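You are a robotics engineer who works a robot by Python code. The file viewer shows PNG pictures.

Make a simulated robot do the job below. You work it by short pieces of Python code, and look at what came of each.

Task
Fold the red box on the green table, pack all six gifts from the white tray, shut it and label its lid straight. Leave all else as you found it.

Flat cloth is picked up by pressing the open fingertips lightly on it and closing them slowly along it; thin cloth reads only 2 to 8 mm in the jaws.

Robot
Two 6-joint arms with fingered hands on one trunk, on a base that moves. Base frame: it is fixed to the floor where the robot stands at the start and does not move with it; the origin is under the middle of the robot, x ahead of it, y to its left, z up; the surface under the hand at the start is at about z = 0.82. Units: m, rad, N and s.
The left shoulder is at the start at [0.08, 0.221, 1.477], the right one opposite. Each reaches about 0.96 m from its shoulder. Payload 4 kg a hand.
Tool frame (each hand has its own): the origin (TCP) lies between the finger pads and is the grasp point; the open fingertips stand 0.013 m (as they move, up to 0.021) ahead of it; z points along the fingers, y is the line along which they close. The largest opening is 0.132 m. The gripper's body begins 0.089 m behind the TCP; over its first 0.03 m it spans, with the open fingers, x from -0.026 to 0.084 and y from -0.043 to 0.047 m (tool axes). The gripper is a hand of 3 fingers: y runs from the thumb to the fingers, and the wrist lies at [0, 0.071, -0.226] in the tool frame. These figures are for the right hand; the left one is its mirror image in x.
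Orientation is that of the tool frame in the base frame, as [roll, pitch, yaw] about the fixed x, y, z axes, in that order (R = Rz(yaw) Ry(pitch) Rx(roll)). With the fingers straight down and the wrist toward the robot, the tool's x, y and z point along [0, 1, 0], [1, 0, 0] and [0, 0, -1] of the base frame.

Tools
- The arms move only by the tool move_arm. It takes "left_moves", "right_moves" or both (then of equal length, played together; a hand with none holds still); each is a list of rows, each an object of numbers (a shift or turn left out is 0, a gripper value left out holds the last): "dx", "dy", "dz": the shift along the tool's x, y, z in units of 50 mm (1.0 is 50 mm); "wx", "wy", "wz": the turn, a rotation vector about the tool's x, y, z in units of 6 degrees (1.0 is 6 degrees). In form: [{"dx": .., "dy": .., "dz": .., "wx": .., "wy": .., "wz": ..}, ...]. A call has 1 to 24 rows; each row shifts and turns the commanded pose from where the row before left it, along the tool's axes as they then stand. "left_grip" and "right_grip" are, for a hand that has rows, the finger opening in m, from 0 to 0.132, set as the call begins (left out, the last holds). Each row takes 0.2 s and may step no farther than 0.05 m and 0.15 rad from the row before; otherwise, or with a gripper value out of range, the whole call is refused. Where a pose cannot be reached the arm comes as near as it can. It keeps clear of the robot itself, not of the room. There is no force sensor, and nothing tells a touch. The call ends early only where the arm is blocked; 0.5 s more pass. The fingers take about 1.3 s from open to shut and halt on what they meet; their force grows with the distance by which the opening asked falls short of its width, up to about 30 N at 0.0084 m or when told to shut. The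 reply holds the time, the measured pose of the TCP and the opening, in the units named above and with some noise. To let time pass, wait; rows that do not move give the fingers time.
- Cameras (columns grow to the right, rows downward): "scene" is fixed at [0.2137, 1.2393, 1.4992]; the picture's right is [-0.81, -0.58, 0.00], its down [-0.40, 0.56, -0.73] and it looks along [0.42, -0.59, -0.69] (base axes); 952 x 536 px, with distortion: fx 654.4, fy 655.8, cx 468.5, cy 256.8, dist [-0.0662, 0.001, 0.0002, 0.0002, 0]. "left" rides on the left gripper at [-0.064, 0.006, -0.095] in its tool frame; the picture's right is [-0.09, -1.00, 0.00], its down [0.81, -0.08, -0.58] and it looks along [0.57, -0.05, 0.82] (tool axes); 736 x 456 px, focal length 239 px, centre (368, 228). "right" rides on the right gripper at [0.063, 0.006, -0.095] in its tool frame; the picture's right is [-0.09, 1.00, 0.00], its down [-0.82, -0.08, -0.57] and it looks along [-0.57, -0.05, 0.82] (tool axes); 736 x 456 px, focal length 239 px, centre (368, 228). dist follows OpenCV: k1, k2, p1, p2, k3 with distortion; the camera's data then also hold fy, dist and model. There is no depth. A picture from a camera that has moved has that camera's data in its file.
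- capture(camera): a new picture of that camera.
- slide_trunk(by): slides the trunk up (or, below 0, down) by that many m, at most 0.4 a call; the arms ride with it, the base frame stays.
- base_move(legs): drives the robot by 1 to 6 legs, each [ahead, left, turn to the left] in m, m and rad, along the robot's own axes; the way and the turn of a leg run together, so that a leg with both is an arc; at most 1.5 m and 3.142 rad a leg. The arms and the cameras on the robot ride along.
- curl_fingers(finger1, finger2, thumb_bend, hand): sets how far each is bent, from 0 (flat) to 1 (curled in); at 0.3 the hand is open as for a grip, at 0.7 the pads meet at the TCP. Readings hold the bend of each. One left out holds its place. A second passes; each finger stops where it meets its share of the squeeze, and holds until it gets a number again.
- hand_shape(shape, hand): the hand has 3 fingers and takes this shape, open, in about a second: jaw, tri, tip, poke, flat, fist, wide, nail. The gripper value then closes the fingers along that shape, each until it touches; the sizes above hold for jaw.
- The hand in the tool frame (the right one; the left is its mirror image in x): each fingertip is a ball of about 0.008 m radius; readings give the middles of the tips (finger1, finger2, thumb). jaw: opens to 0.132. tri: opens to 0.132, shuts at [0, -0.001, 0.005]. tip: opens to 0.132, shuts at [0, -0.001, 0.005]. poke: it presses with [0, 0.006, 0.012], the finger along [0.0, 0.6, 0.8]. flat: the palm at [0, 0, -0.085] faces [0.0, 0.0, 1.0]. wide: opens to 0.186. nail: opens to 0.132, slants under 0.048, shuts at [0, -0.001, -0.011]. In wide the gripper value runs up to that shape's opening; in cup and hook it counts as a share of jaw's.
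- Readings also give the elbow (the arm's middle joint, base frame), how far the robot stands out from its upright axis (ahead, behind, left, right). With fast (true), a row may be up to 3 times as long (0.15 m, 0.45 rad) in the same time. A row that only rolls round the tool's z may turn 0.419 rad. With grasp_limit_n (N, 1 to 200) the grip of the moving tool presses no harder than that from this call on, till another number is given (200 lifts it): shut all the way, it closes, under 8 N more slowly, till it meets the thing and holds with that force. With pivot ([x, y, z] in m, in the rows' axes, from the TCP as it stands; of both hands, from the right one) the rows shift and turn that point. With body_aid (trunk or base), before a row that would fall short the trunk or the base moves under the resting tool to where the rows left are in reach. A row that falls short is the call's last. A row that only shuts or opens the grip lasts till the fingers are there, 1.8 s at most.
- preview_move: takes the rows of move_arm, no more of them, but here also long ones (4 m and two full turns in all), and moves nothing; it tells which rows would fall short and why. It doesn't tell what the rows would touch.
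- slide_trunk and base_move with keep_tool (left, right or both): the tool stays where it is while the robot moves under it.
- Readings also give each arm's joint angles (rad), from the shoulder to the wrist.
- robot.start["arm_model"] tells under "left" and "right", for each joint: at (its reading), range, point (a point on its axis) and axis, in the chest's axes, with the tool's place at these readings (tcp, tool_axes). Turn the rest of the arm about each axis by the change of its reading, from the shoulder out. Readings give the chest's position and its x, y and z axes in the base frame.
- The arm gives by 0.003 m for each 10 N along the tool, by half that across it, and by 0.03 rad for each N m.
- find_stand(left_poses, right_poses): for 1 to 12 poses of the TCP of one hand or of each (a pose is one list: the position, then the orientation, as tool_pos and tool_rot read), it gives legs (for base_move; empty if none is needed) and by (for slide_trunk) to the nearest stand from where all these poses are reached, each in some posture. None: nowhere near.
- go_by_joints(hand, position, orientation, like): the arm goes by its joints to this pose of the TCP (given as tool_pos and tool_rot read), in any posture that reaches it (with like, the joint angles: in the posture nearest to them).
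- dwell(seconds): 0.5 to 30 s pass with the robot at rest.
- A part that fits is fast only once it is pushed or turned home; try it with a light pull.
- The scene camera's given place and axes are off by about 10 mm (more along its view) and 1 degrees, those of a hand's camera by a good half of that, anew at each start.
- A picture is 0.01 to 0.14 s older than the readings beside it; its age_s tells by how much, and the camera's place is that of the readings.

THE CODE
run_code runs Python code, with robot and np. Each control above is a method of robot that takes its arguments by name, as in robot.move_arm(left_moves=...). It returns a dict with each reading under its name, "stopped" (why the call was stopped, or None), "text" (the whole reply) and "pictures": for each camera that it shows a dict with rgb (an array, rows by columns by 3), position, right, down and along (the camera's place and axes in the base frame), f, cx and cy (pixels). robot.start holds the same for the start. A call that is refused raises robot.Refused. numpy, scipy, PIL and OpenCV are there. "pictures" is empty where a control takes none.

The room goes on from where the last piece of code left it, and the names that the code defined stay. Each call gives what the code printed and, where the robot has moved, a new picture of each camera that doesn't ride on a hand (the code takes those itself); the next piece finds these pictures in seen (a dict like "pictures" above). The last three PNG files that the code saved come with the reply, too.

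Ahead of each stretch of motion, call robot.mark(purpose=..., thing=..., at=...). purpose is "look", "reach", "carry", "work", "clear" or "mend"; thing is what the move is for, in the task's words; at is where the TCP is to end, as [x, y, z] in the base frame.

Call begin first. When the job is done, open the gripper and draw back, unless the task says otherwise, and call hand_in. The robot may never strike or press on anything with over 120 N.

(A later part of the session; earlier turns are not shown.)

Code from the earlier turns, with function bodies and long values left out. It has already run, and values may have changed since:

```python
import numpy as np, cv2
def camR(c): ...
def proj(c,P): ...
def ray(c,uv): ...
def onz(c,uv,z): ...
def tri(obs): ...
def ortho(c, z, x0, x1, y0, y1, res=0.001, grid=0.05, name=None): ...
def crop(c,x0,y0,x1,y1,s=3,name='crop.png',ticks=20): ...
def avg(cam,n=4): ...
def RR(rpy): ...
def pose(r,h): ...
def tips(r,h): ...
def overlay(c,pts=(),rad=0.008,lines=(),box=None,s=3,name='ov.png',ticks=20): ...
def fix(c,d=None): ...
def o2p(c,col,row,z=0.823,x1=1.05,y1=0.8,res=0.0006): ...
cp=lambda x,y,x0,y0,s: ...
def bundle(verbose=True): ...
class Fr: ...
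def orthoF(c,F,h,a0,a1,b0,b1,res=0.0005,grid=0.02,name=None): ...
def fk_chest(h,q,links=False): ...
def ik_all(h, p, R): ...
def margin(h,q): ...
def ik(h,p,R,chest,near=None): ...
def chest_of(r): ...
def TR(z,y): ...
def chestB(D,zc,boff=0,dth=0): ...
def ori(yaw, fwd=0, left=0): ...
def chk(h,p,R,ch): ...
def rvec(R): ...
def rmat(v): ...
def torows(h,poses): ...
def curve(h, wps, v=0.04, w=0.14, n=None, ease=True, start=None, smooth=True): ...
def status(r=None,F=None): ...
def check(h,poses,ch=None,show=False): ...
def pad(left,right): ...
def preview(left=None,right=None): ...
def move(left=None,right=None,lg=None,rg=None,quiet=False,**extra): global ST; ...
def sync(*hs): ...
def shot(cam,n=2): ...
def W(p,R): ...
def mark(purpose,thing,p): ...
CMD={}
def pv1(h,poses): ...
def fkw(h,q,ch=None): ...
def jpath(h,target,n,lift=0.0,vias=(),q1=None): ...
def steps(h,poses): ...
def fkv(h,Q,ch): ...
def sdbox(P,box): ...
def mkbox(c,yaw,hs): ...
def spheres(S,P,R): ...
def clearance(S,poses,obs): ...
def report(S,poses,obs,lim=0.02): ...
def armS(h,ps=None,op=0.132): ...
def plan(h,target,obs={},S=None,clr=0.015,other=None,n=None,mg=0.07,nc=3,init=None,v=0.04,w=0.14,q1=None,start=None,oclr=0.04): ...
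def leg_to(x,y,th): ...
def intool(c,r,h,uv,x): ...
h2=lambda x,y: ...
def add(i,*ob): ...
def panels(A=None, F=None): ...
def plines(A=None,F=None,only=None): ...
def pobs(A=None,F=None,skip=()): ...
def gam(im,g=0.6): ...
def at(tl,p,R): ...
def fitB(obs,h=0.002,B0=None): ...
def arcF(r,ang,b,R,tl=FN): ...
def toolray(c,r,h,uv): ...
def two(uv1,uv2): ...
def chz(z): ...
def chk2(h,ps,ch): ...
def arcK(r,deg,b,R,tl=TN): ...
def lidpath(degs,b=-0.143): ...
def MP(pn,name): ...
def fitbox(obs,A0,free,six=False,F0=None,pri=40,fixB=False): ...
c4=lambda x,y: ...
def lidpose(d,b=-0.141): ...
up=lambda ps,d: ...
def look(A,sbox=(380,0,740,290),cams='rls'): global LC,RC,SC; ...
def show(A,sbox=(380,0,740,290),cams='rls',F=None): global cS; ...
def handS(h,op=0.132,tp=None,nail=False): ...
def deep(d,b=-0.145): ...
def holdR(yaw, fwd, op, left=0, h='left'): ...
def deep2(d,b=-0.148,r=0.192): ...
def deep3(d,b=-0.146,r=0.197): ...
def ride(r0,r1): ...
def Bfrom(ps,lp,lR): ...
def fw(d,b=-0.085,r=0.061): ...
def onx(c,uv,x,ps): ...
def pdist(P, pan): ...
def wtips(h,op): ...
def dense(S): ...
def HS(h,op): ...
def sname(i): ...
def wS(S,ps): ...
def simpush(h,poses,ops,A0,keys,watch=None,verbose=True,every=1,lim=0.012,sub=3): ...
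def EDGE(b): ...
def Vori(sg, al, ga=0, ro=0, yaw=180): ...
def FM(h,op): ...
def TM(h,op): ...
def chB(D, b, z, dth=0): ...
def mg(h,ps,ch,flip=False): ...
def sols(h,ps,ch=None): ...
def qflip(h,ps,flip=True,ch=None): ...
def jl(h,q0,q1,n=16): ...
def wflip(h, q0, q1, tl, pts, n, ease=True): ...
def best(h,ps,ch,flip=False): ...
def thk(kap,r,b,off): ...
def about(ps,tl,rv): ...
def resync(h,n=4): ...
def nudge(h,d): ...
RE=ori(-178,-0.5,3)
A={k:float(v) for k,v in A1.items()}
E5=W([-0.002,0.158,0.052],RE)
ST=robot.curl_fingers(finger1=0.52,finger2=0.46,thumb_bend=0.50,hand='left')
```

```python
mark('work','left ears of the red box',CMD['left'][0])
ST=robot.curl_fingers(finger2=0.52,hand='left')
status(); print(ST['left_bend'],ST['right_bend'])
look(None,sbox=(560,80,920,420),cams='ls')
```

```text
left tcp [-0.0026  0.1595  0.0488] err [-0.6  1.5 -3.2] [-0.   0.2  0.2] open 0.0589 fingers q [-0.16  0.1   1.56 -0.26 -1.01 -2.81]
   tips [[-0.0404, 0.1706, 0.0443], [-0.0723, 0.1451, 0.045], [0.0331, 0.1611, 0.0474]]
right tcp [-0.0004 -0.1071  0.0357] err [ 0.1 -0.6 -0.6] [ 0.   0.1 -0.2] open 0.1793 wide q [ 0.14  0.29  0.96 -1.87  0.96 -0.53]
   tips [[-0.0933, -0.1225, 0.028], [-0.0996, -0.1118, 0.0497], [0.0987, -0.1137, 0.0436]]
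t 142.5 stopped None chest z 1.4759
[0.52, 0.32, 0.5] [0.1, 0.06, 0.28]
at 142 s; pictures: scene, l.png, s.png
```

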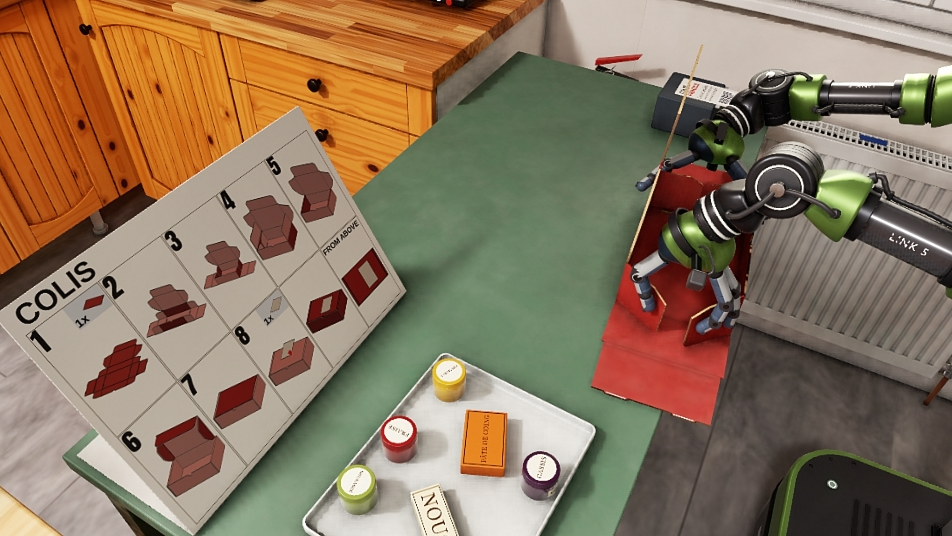

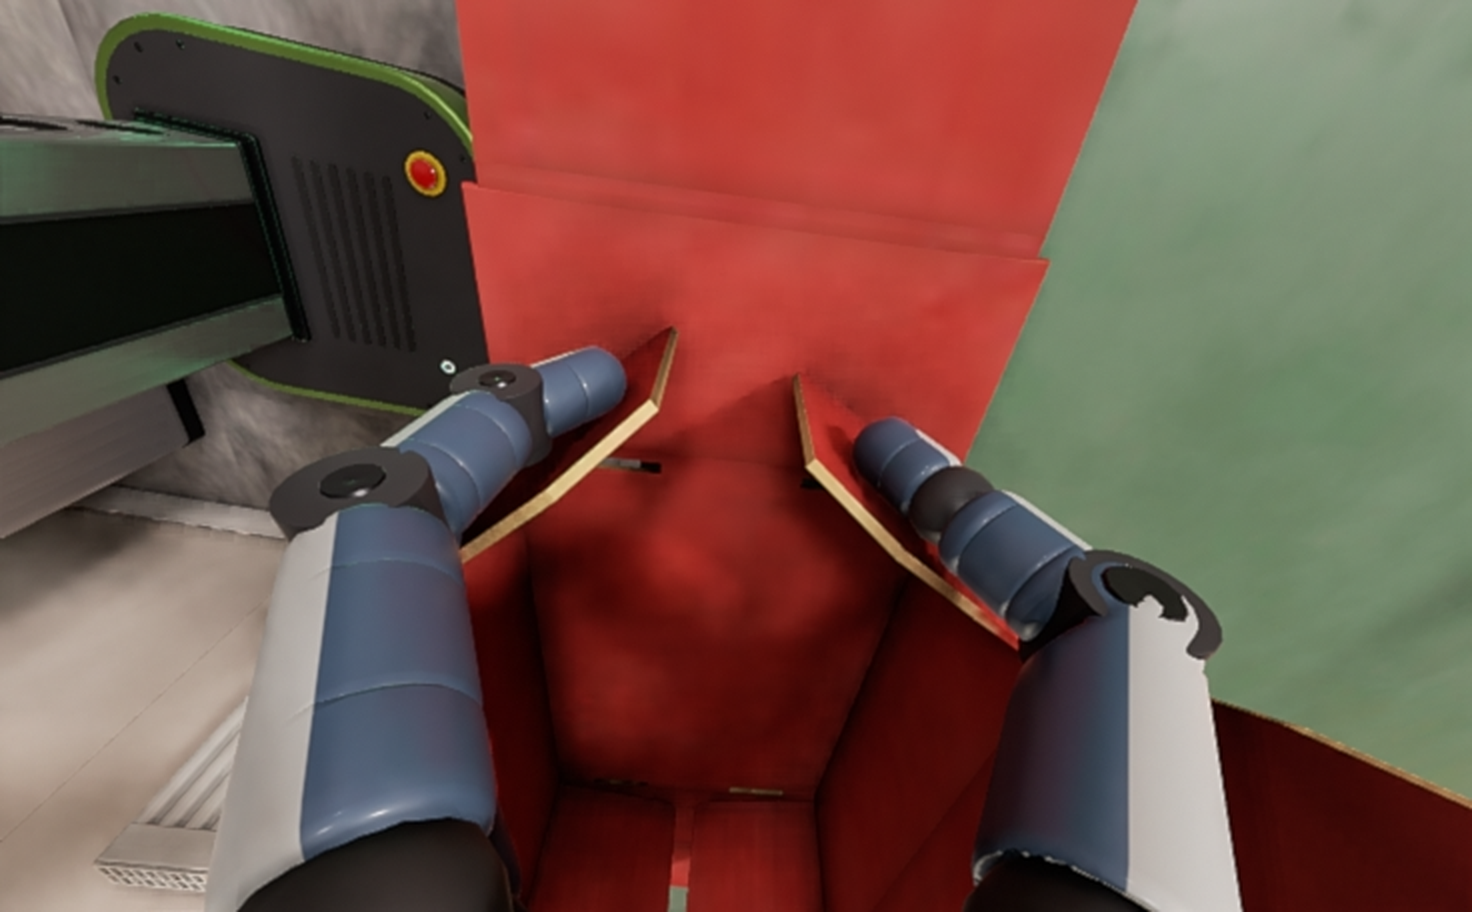

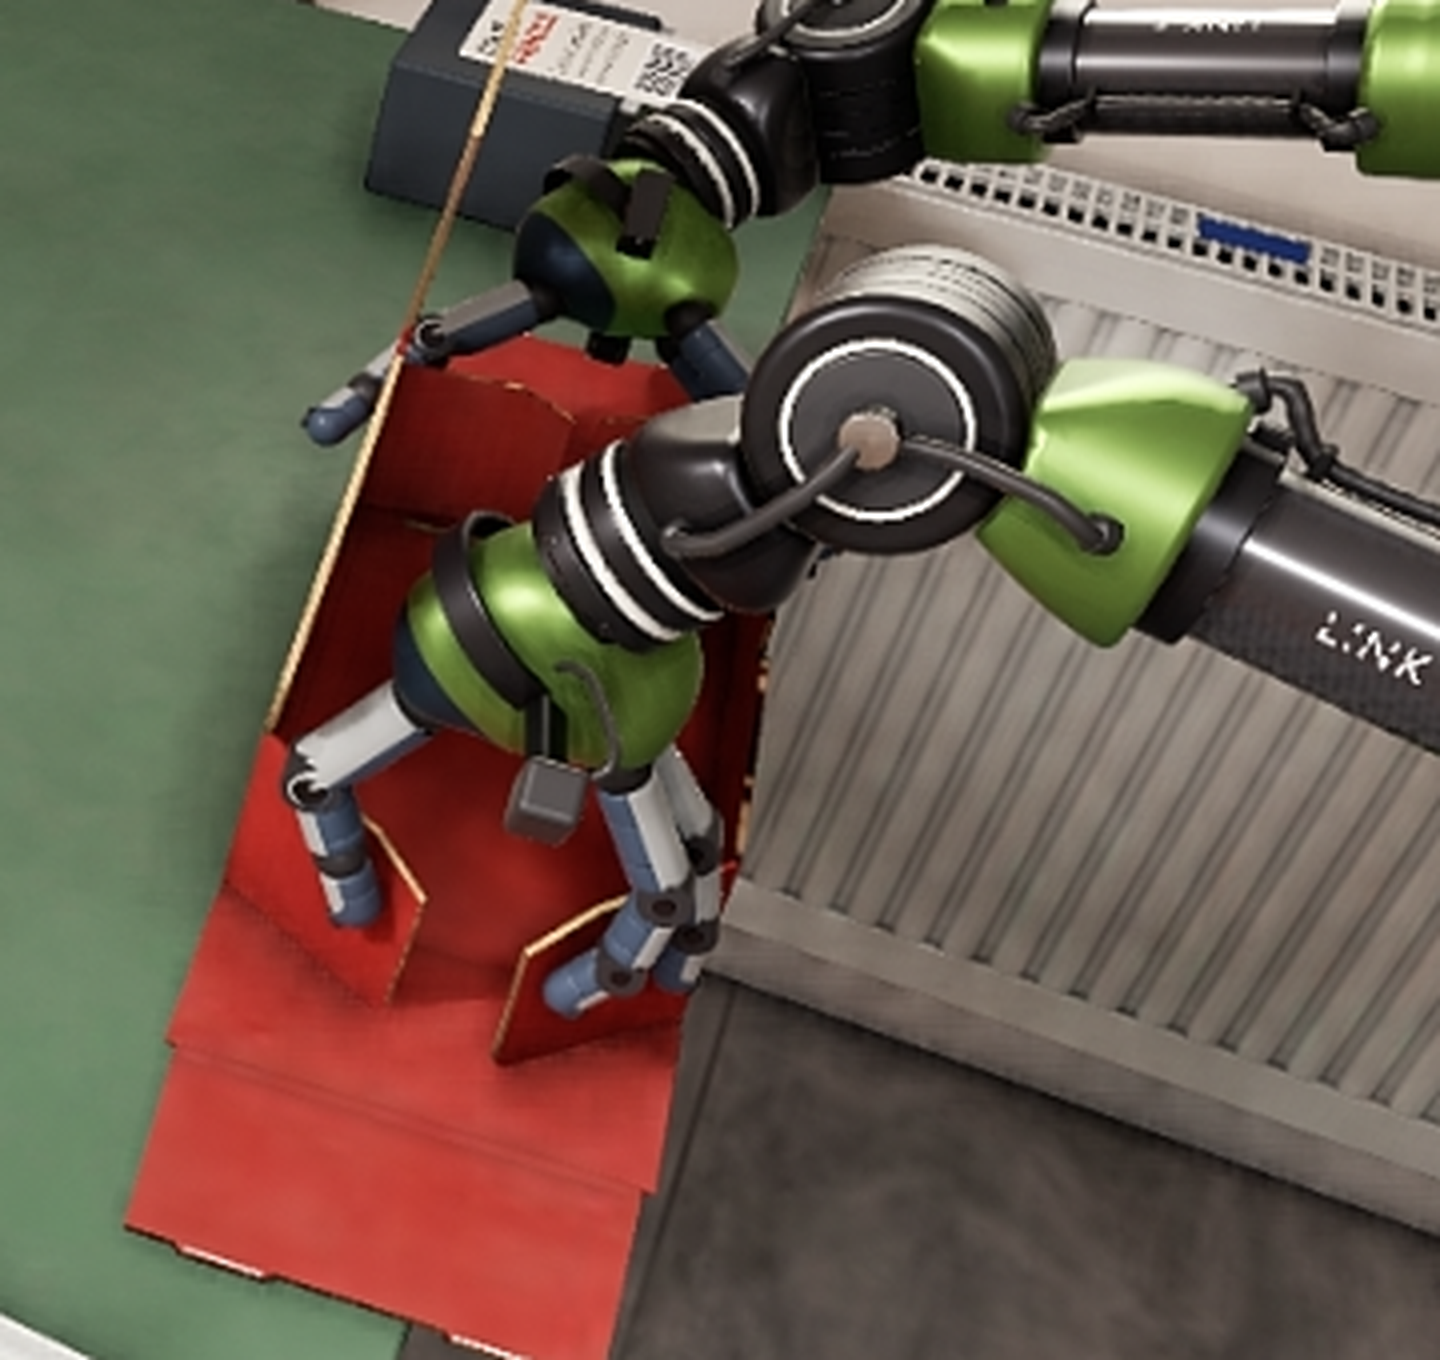

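```python
E6=W([0.006,0.143,0.052],RE); E7=W([0.006,0.100,0.051],RE)
p=curve('left',[E6,E7],n=9)
mark('work','left ears of the red box',E7[0])
move(left=p)
print(ST['left_bend'],ST['right_bend'])
look(None,sbox=(560,80,920,420),cams='rls')
```

```text
left tcp [0.0051 0.1001 0.05  ] err [-0.9  0.1 -1. ] [-0.1  0.2  0.3] open 0.0599 fingers q [-0.29  0.17  1.47 -0.34 -1.03 -2.67]
   tips [[-0.0337, 0.1105, 0.0463], [-0.0631, 0.0855, 0.0451], [0.0408, 0.1018, 0.0487]]
right tcp [-0.0007 -0.1074  0.0379] err [-0.2 -1.   1.6] [ 0.2  0.1 -0.3] open 0.1783 wide q [ 0.15  0.29  0.96 -1.87  0.96 -0.53]
   tips [[-0.0937, -0.1244, 0.0306], [-0.1003, -0.1128, 0.0519], [0.0987, -0.1152, 0.0472]]
t 144.9 stopped None chest z 1.4769
[0.52, 0.33, 0.49] [0.11, 0.06, 0.26]
at 145 s; pictures: scene, r.png, l.png, s.png
```

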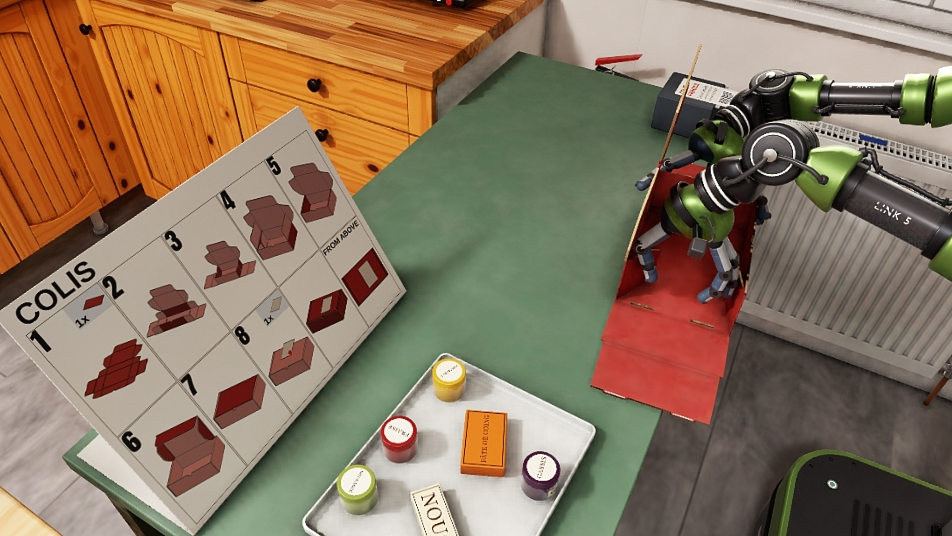

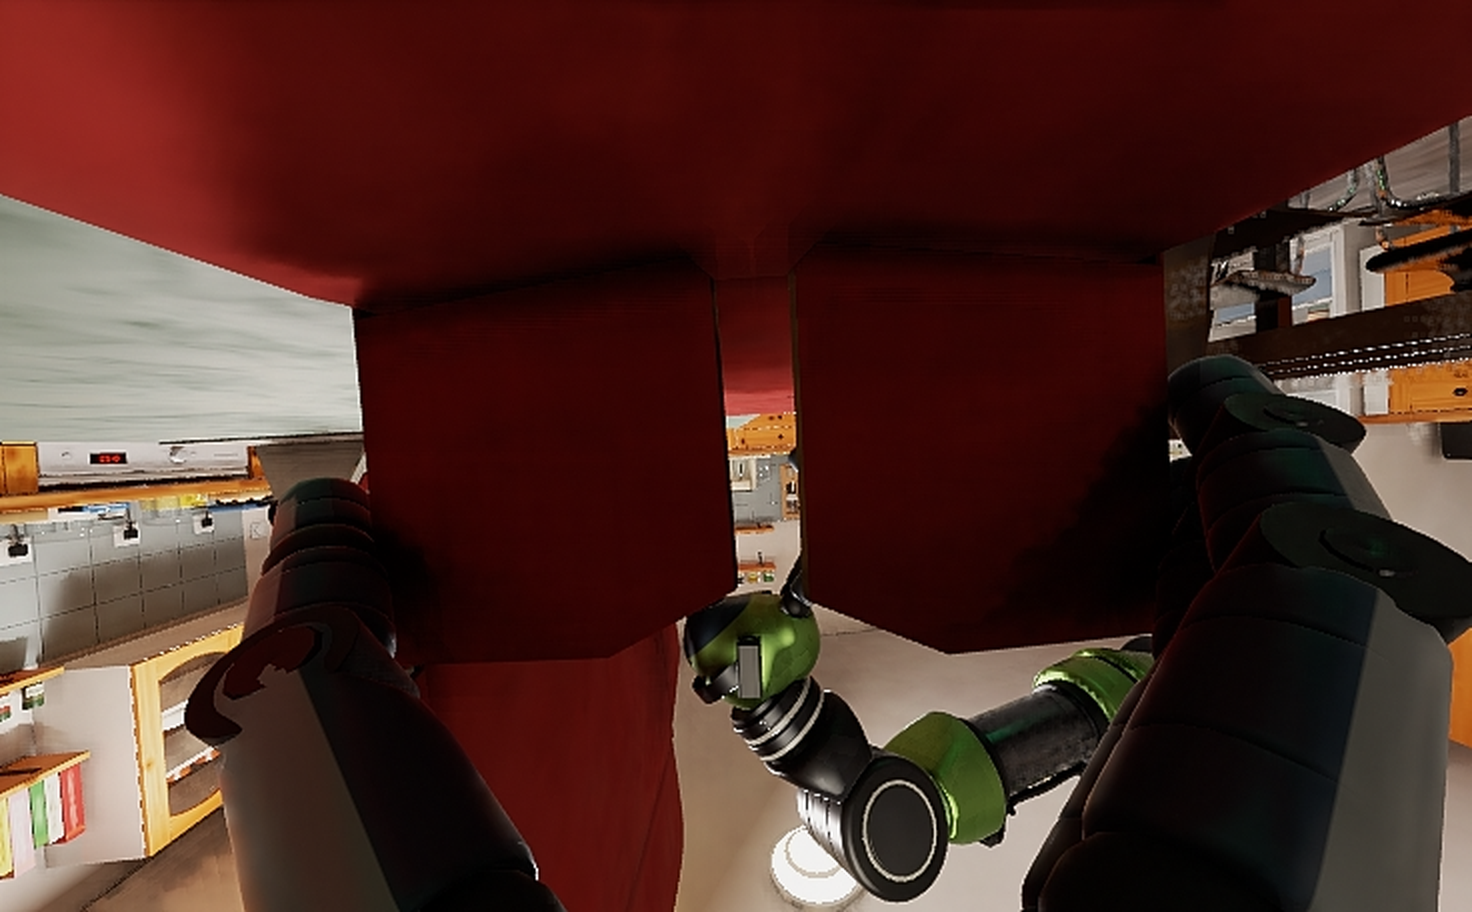

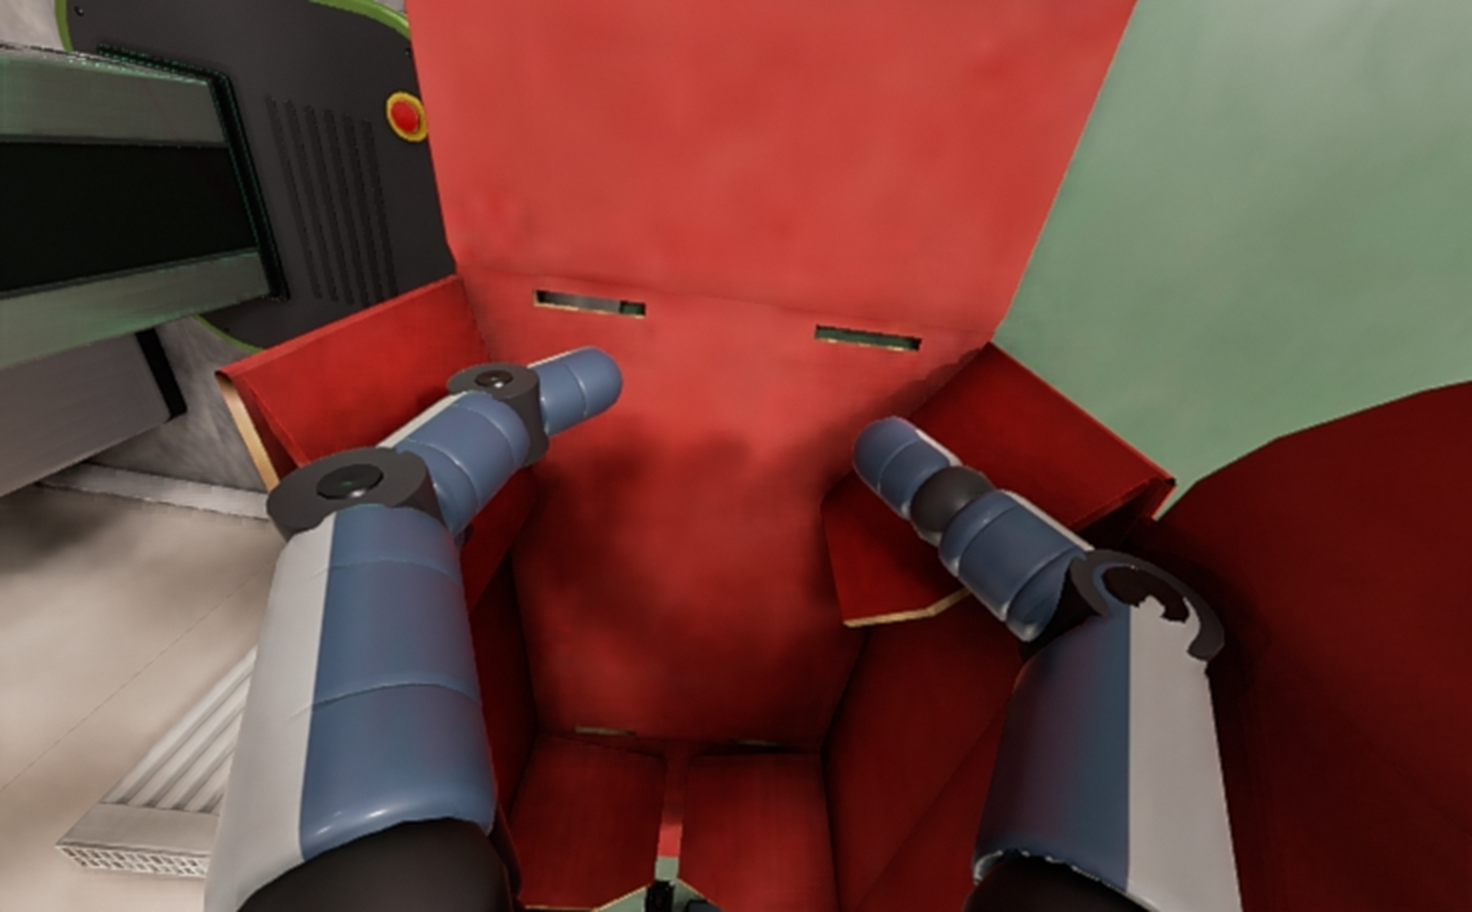

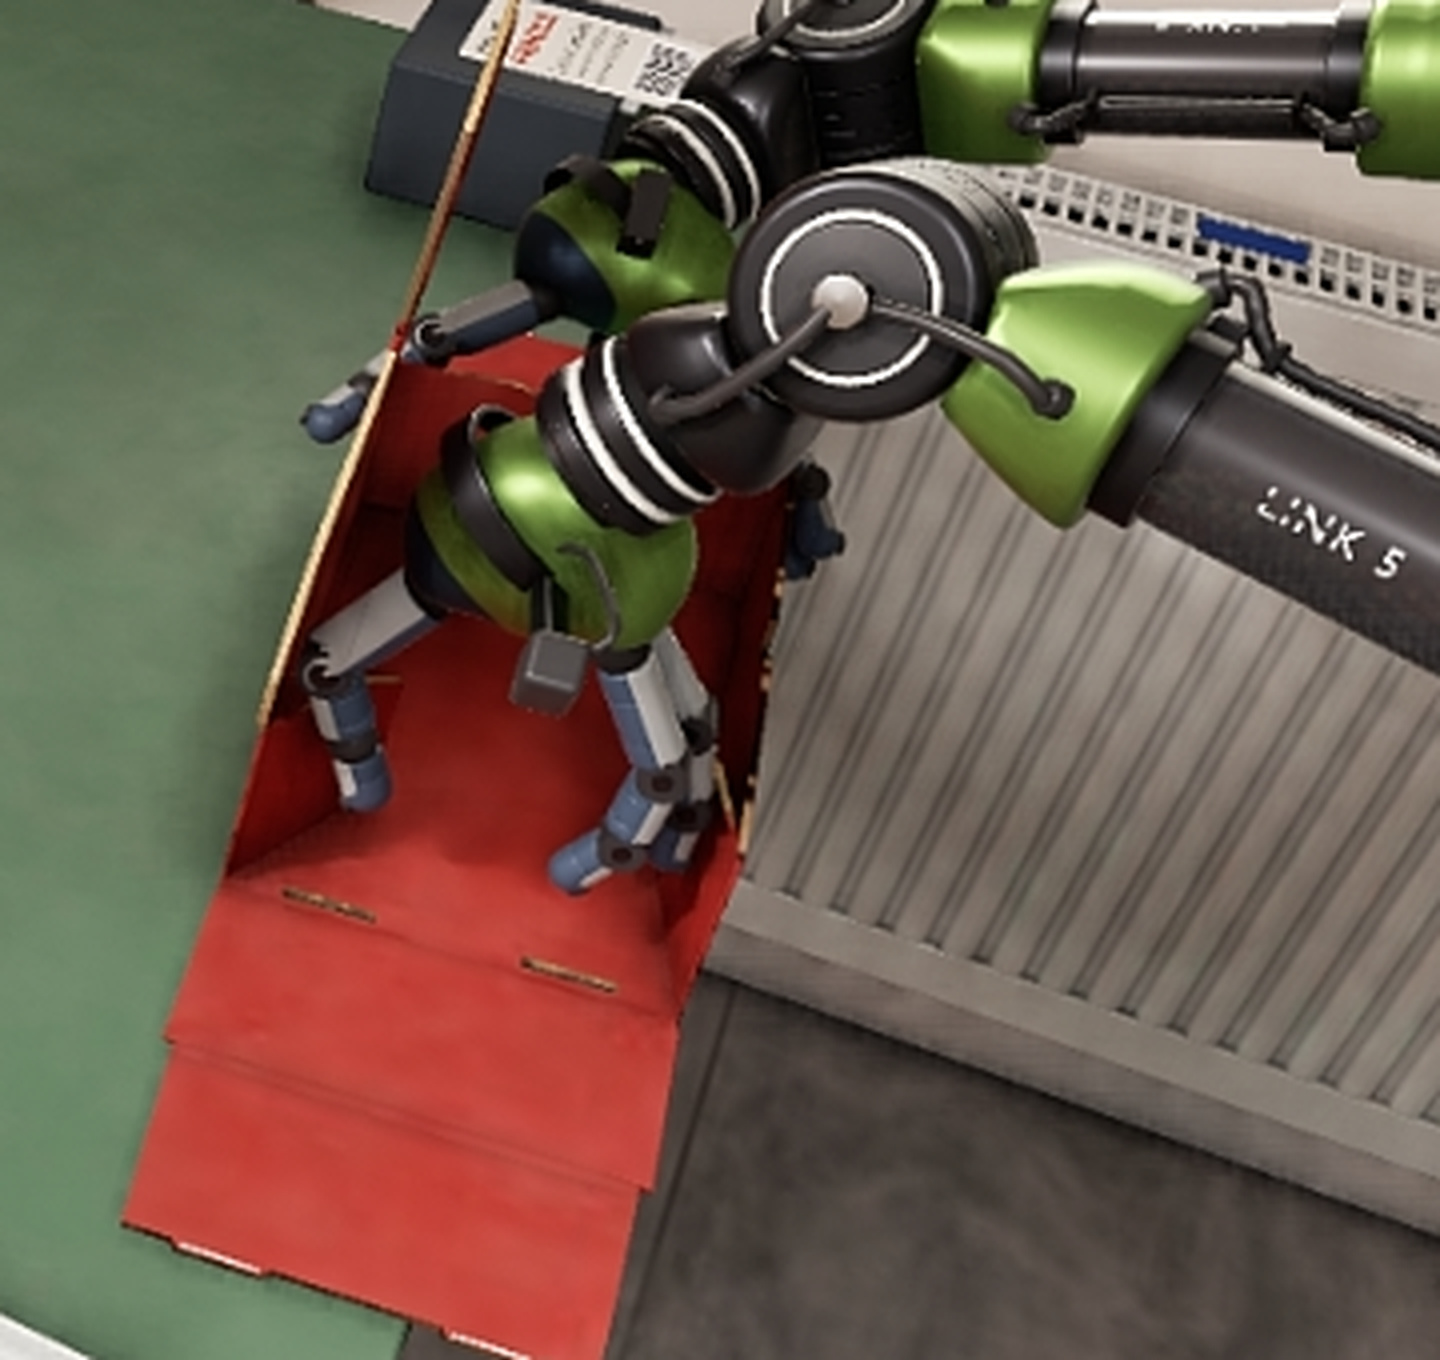

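```python
obs=[(LC,h2(590,303),'ln'),(LC,h2(868,338),'lf'),(SC,cS(569,975),'ln'),(SC,cS(329,906),'lf'),(SC,cS(123,1223),('il',0.0775,-0.0755)),(LC,h2(604,731),'rn'),
(LC,h2(845,624),('ekl',0.077,-0.059)),(RC,h2(948,653),('efr',0.052,-0.072)),(RC,h2(808,600),('efr',0.077,-0.059)),
(RC,h2(607,658),('ekr',0.052,0.072)),(RC,h2(733,590),('ekr',0.077,0.059)),(LC,h2(228,372),('front',0.078,-0.1215)),(LC,h2(1168,479),('back',0.079,0.1215)),(SC,cS(400,340),('lid',0.158,0.1135))]
A.update(efl=165,ekl=135)
F,A1=fitbox(obs,A,['f','k','efr','ekr','ekl'])
B=Fr(F.o[0],F.o[1],F.th,0.8212); A={k:float(v) for k,v in A1.items()}
status()
E8=W([0.001,0.068,0.046],ori(-179,0,2))
p=curve('left',[E8],n=6)
lg=simpush('left',[CMD['left']]+p,np.minimum(0.07+0.02*np.arange(7),0.112),dict(A,efl=150),['efl','ekl'],lim=0.012);
print(np.round([B.l(E8[0]+E8[1]@t) for t in wtips('left',.112)],4))
```

```text
Fr(0.3557,0.4309,12.64 deg) h,roll,pitch 0.0 [-0.  0.] {'k': 91.3, 'lid': 3.5, 'f': 91.4, 'efr': 68.3, 'ekr': 72.6, 'efl': 165.0, 'ekl': 148.3}
  res [1.3 0.9 0.8 0.1 0.5 1.  0.5 2.2 5.7 1.9 2.9 4.7 7.8 3.1]
left tcp [0.0064 0.1027 0.05  ] err [-0.9  0.1 -1. ] [-0.1  0.2  0.3] open 0.0599 fingers q [-0.29  0.17  1.47 -0.34 -1.03 -2.67]
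   tips [[-0.0323, 0.1132, 0.0463], [-0.0618, 0.0883, 0.0451], [0.0421, 0.1043, 0.0487]]
right tcp [-0.0002 -0.1048  0.0379] err [-0.2 -1.   1.6] [ 0.2  0.1 -0.3] open 0.1783 wide q [ 0.15  0.29  0.96 -1.87  0.96 -0.53]
   tips [[-0.0932, -0.1215, 0.0306], [-0.0998, -0.1098, 0.0519], [0.0992, -0.1129, 0.0472]]
t 144.9 stopped None chest z 1.4769
0 {'efl': 150, 'ekl': 170} {'ekl': ('th@41', [21, -76, -10])} ['back:th@45 6', 'efl:f2@37 1', 'lid:th@67 0', 'dl:th@67 6']
1 {'efl': 158, 'ekl': 184} {'efl': ('f2@33', [45, 71, -10]), 'ekl': ('th@37', [21, -74, -10])} ['back:th@45 1', 'lid:th@67 -2', 'dl:th@67 8']
2 {'efl': 168, 'ekl': 191} {'efl': ('f2@33', [48, 70, -10]), 'ekl': ('th@33', [27, -71, -10])} ['back:th@33 -2', 'lid:th@45 -2']
3 {'efl': 170, 'ekl': 191} {'efl': ('f2@33', [54, 69, -10])} ['front:f1@33 11', 'back:th@33 -2', 'ekl:th@33 2', 'lid:th@45 -1']
4 {'efl': 173, 'ekl': 191} {'efl': ('f2@33', [60, 68, -10])} ['front:f1@33 10', 'back:th@33 -0', 'ekl:th@33 5', 'lid:th@45 1']
5 {'efl': 174, 'ekl': 191} {'efl': ('f2@30', [66, 64, -10])} ['front:f1@33 9', 'back:th@33 1', 'ekl:th@33 8', 'lid:th@45 2']
6 {'efl': 176, 'ekl': 191} {'efl': ('f2@30', [69, 63, -10])} ['front:f1@33 8', 'back:th@33 2', 'ekl:th@33 9', 'lid:th@45 3']
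[[-0.0627  0.0791  0.0414]
 [-0.0623  0.0551  0.0405]
 [ 0.0655  0.0693  0.042 ]]
at 145 s; pictures: none, as the robot has not moved
```

```python
E8=W([-0.001,0.070,0.046],ori(-179,0,2))
p=curve('left',[E8],n=6)
mark('work','left ears of the red box',E8[0])
move(left=p,lg=0.104)
print(ST['left_bend'],ST['right_bend'])
A.update(efl=170,ekl=170)
look(A,sbox=(560,80,920,420),cams='ls')
```

```text
left tcp [-0.0008  0.0703  0.0446] err [ 0.2  0.3 -1.4] [0.3 0.4 0.2] open 0.0968 wide q [-0.35  0.18  1.44 -0.37 -1.02 -2.6 ]
   tips [[-0.0522, 0.0814, 0.0402], [-0.0607, 0.057, 0.0373], [0.0484, 0.0715, 0.0393]]
right tcp [-0.0004 -0.1039  0.0368] err [-0.4 -0.   0.5] [ 0.1 -0.1 -0.3] open 0.1745 wide q [ 0.14  0.29  0.96 -1.87  0.96 -0.53]
   tips [[-0.0918, -0.1184, 0.0281], [-0.0955, -0.107, 0.0503], [0.0978, -0.1105, 0.0445]]
t 146.8 stopped None chest z 1.4768
[0.44, 0.38, 0.42] [0.13, 0.09, 0.29]
at 148 s; pictures: scene, l.png, s.png
```

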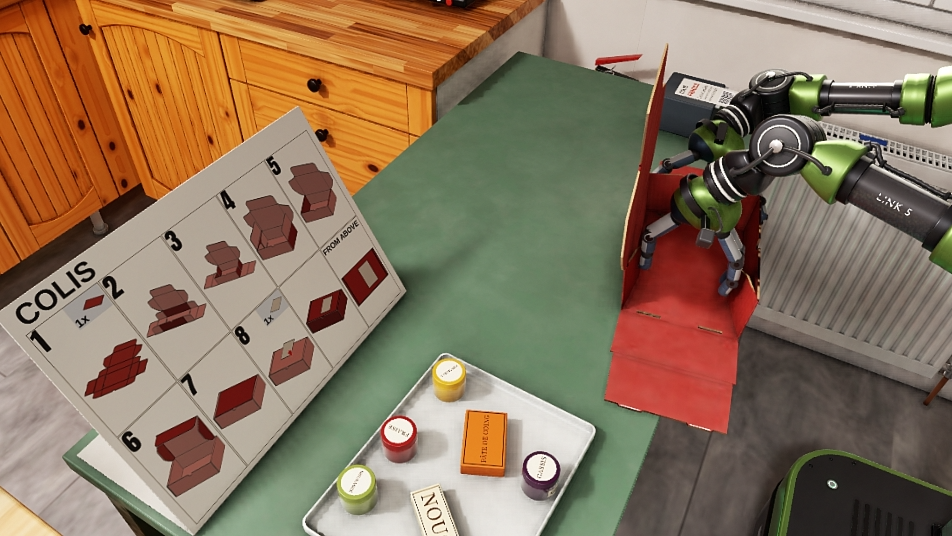

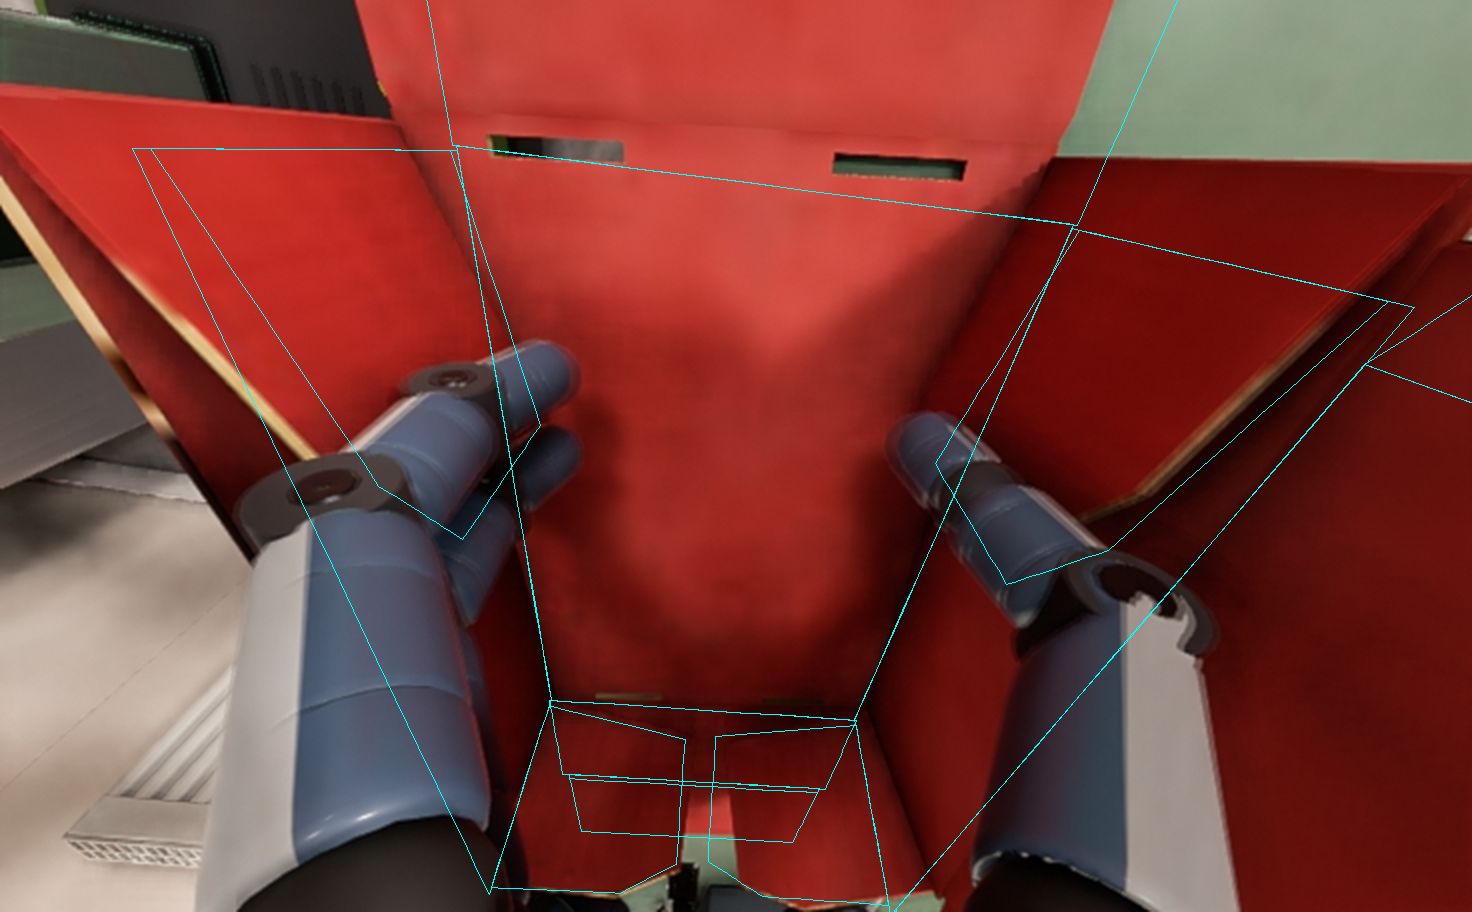

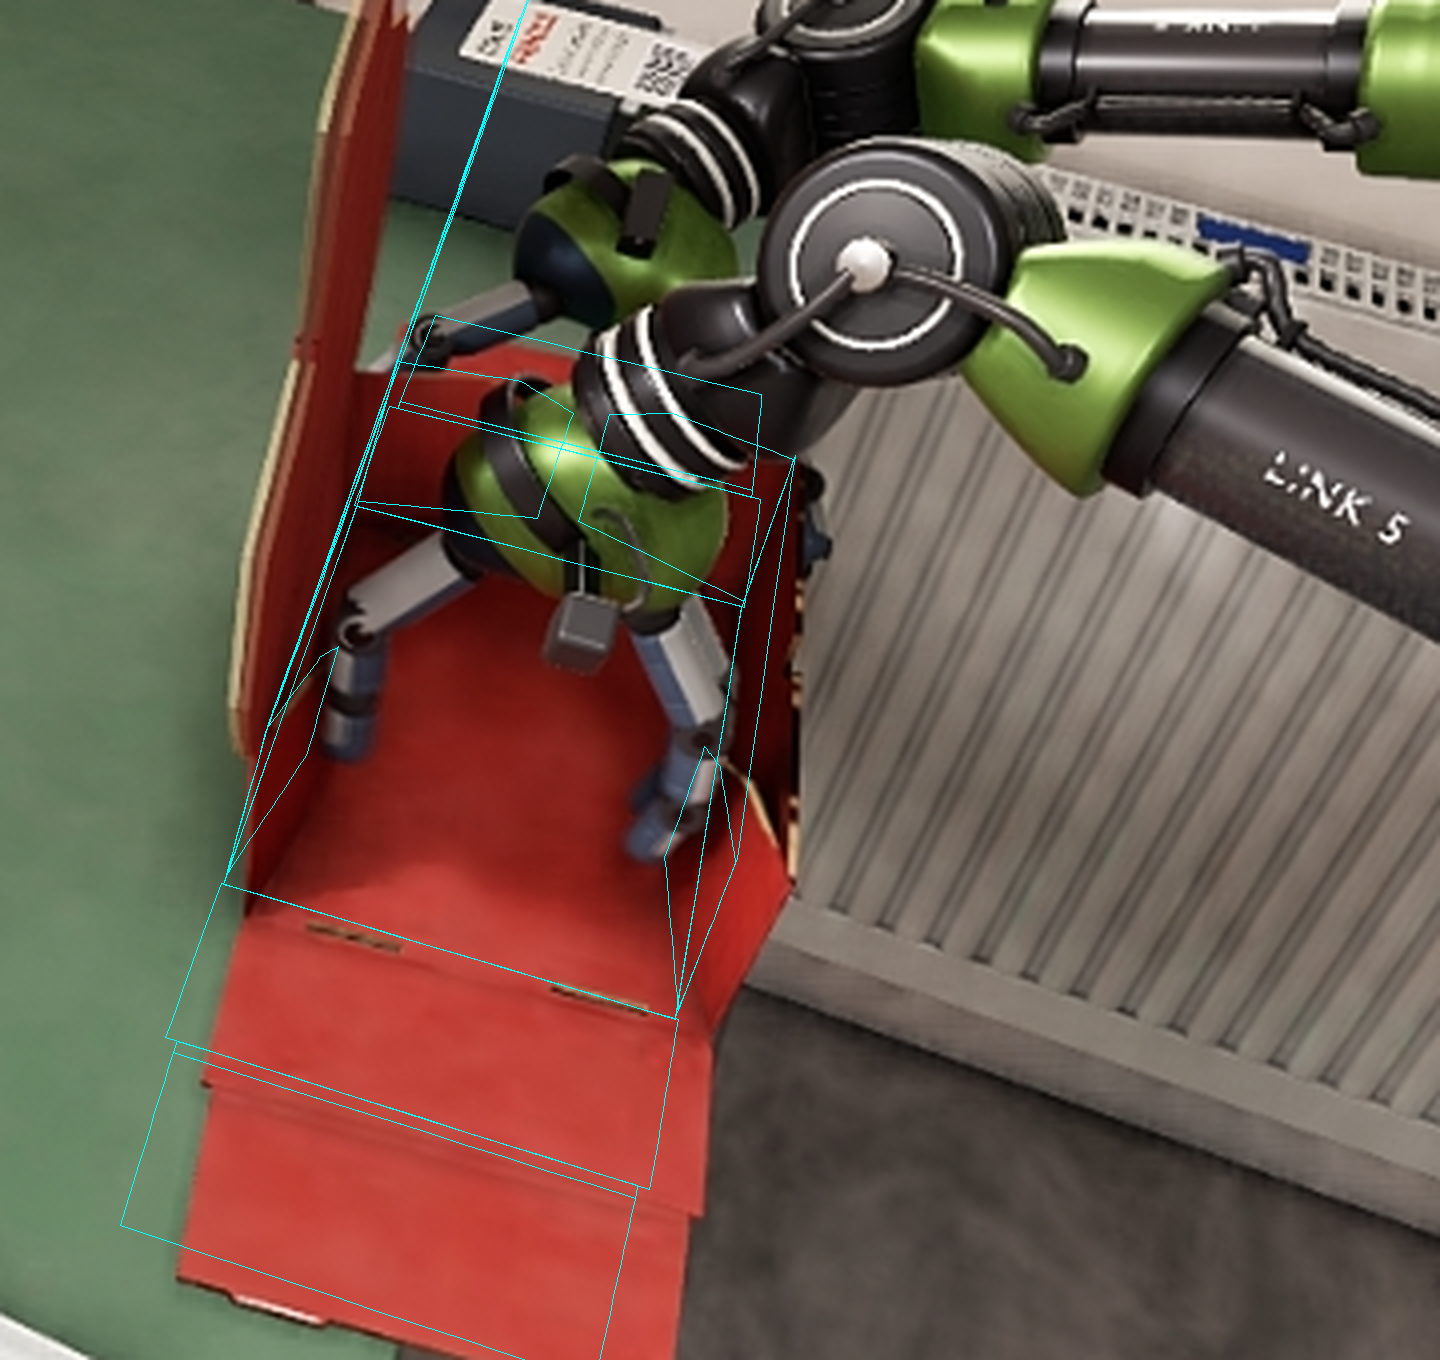

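```python
look(None,sbox=(560,80,920,420),cams='rls')
```

```text
at 148 s; pictures: r.png, l.png, s.png
```

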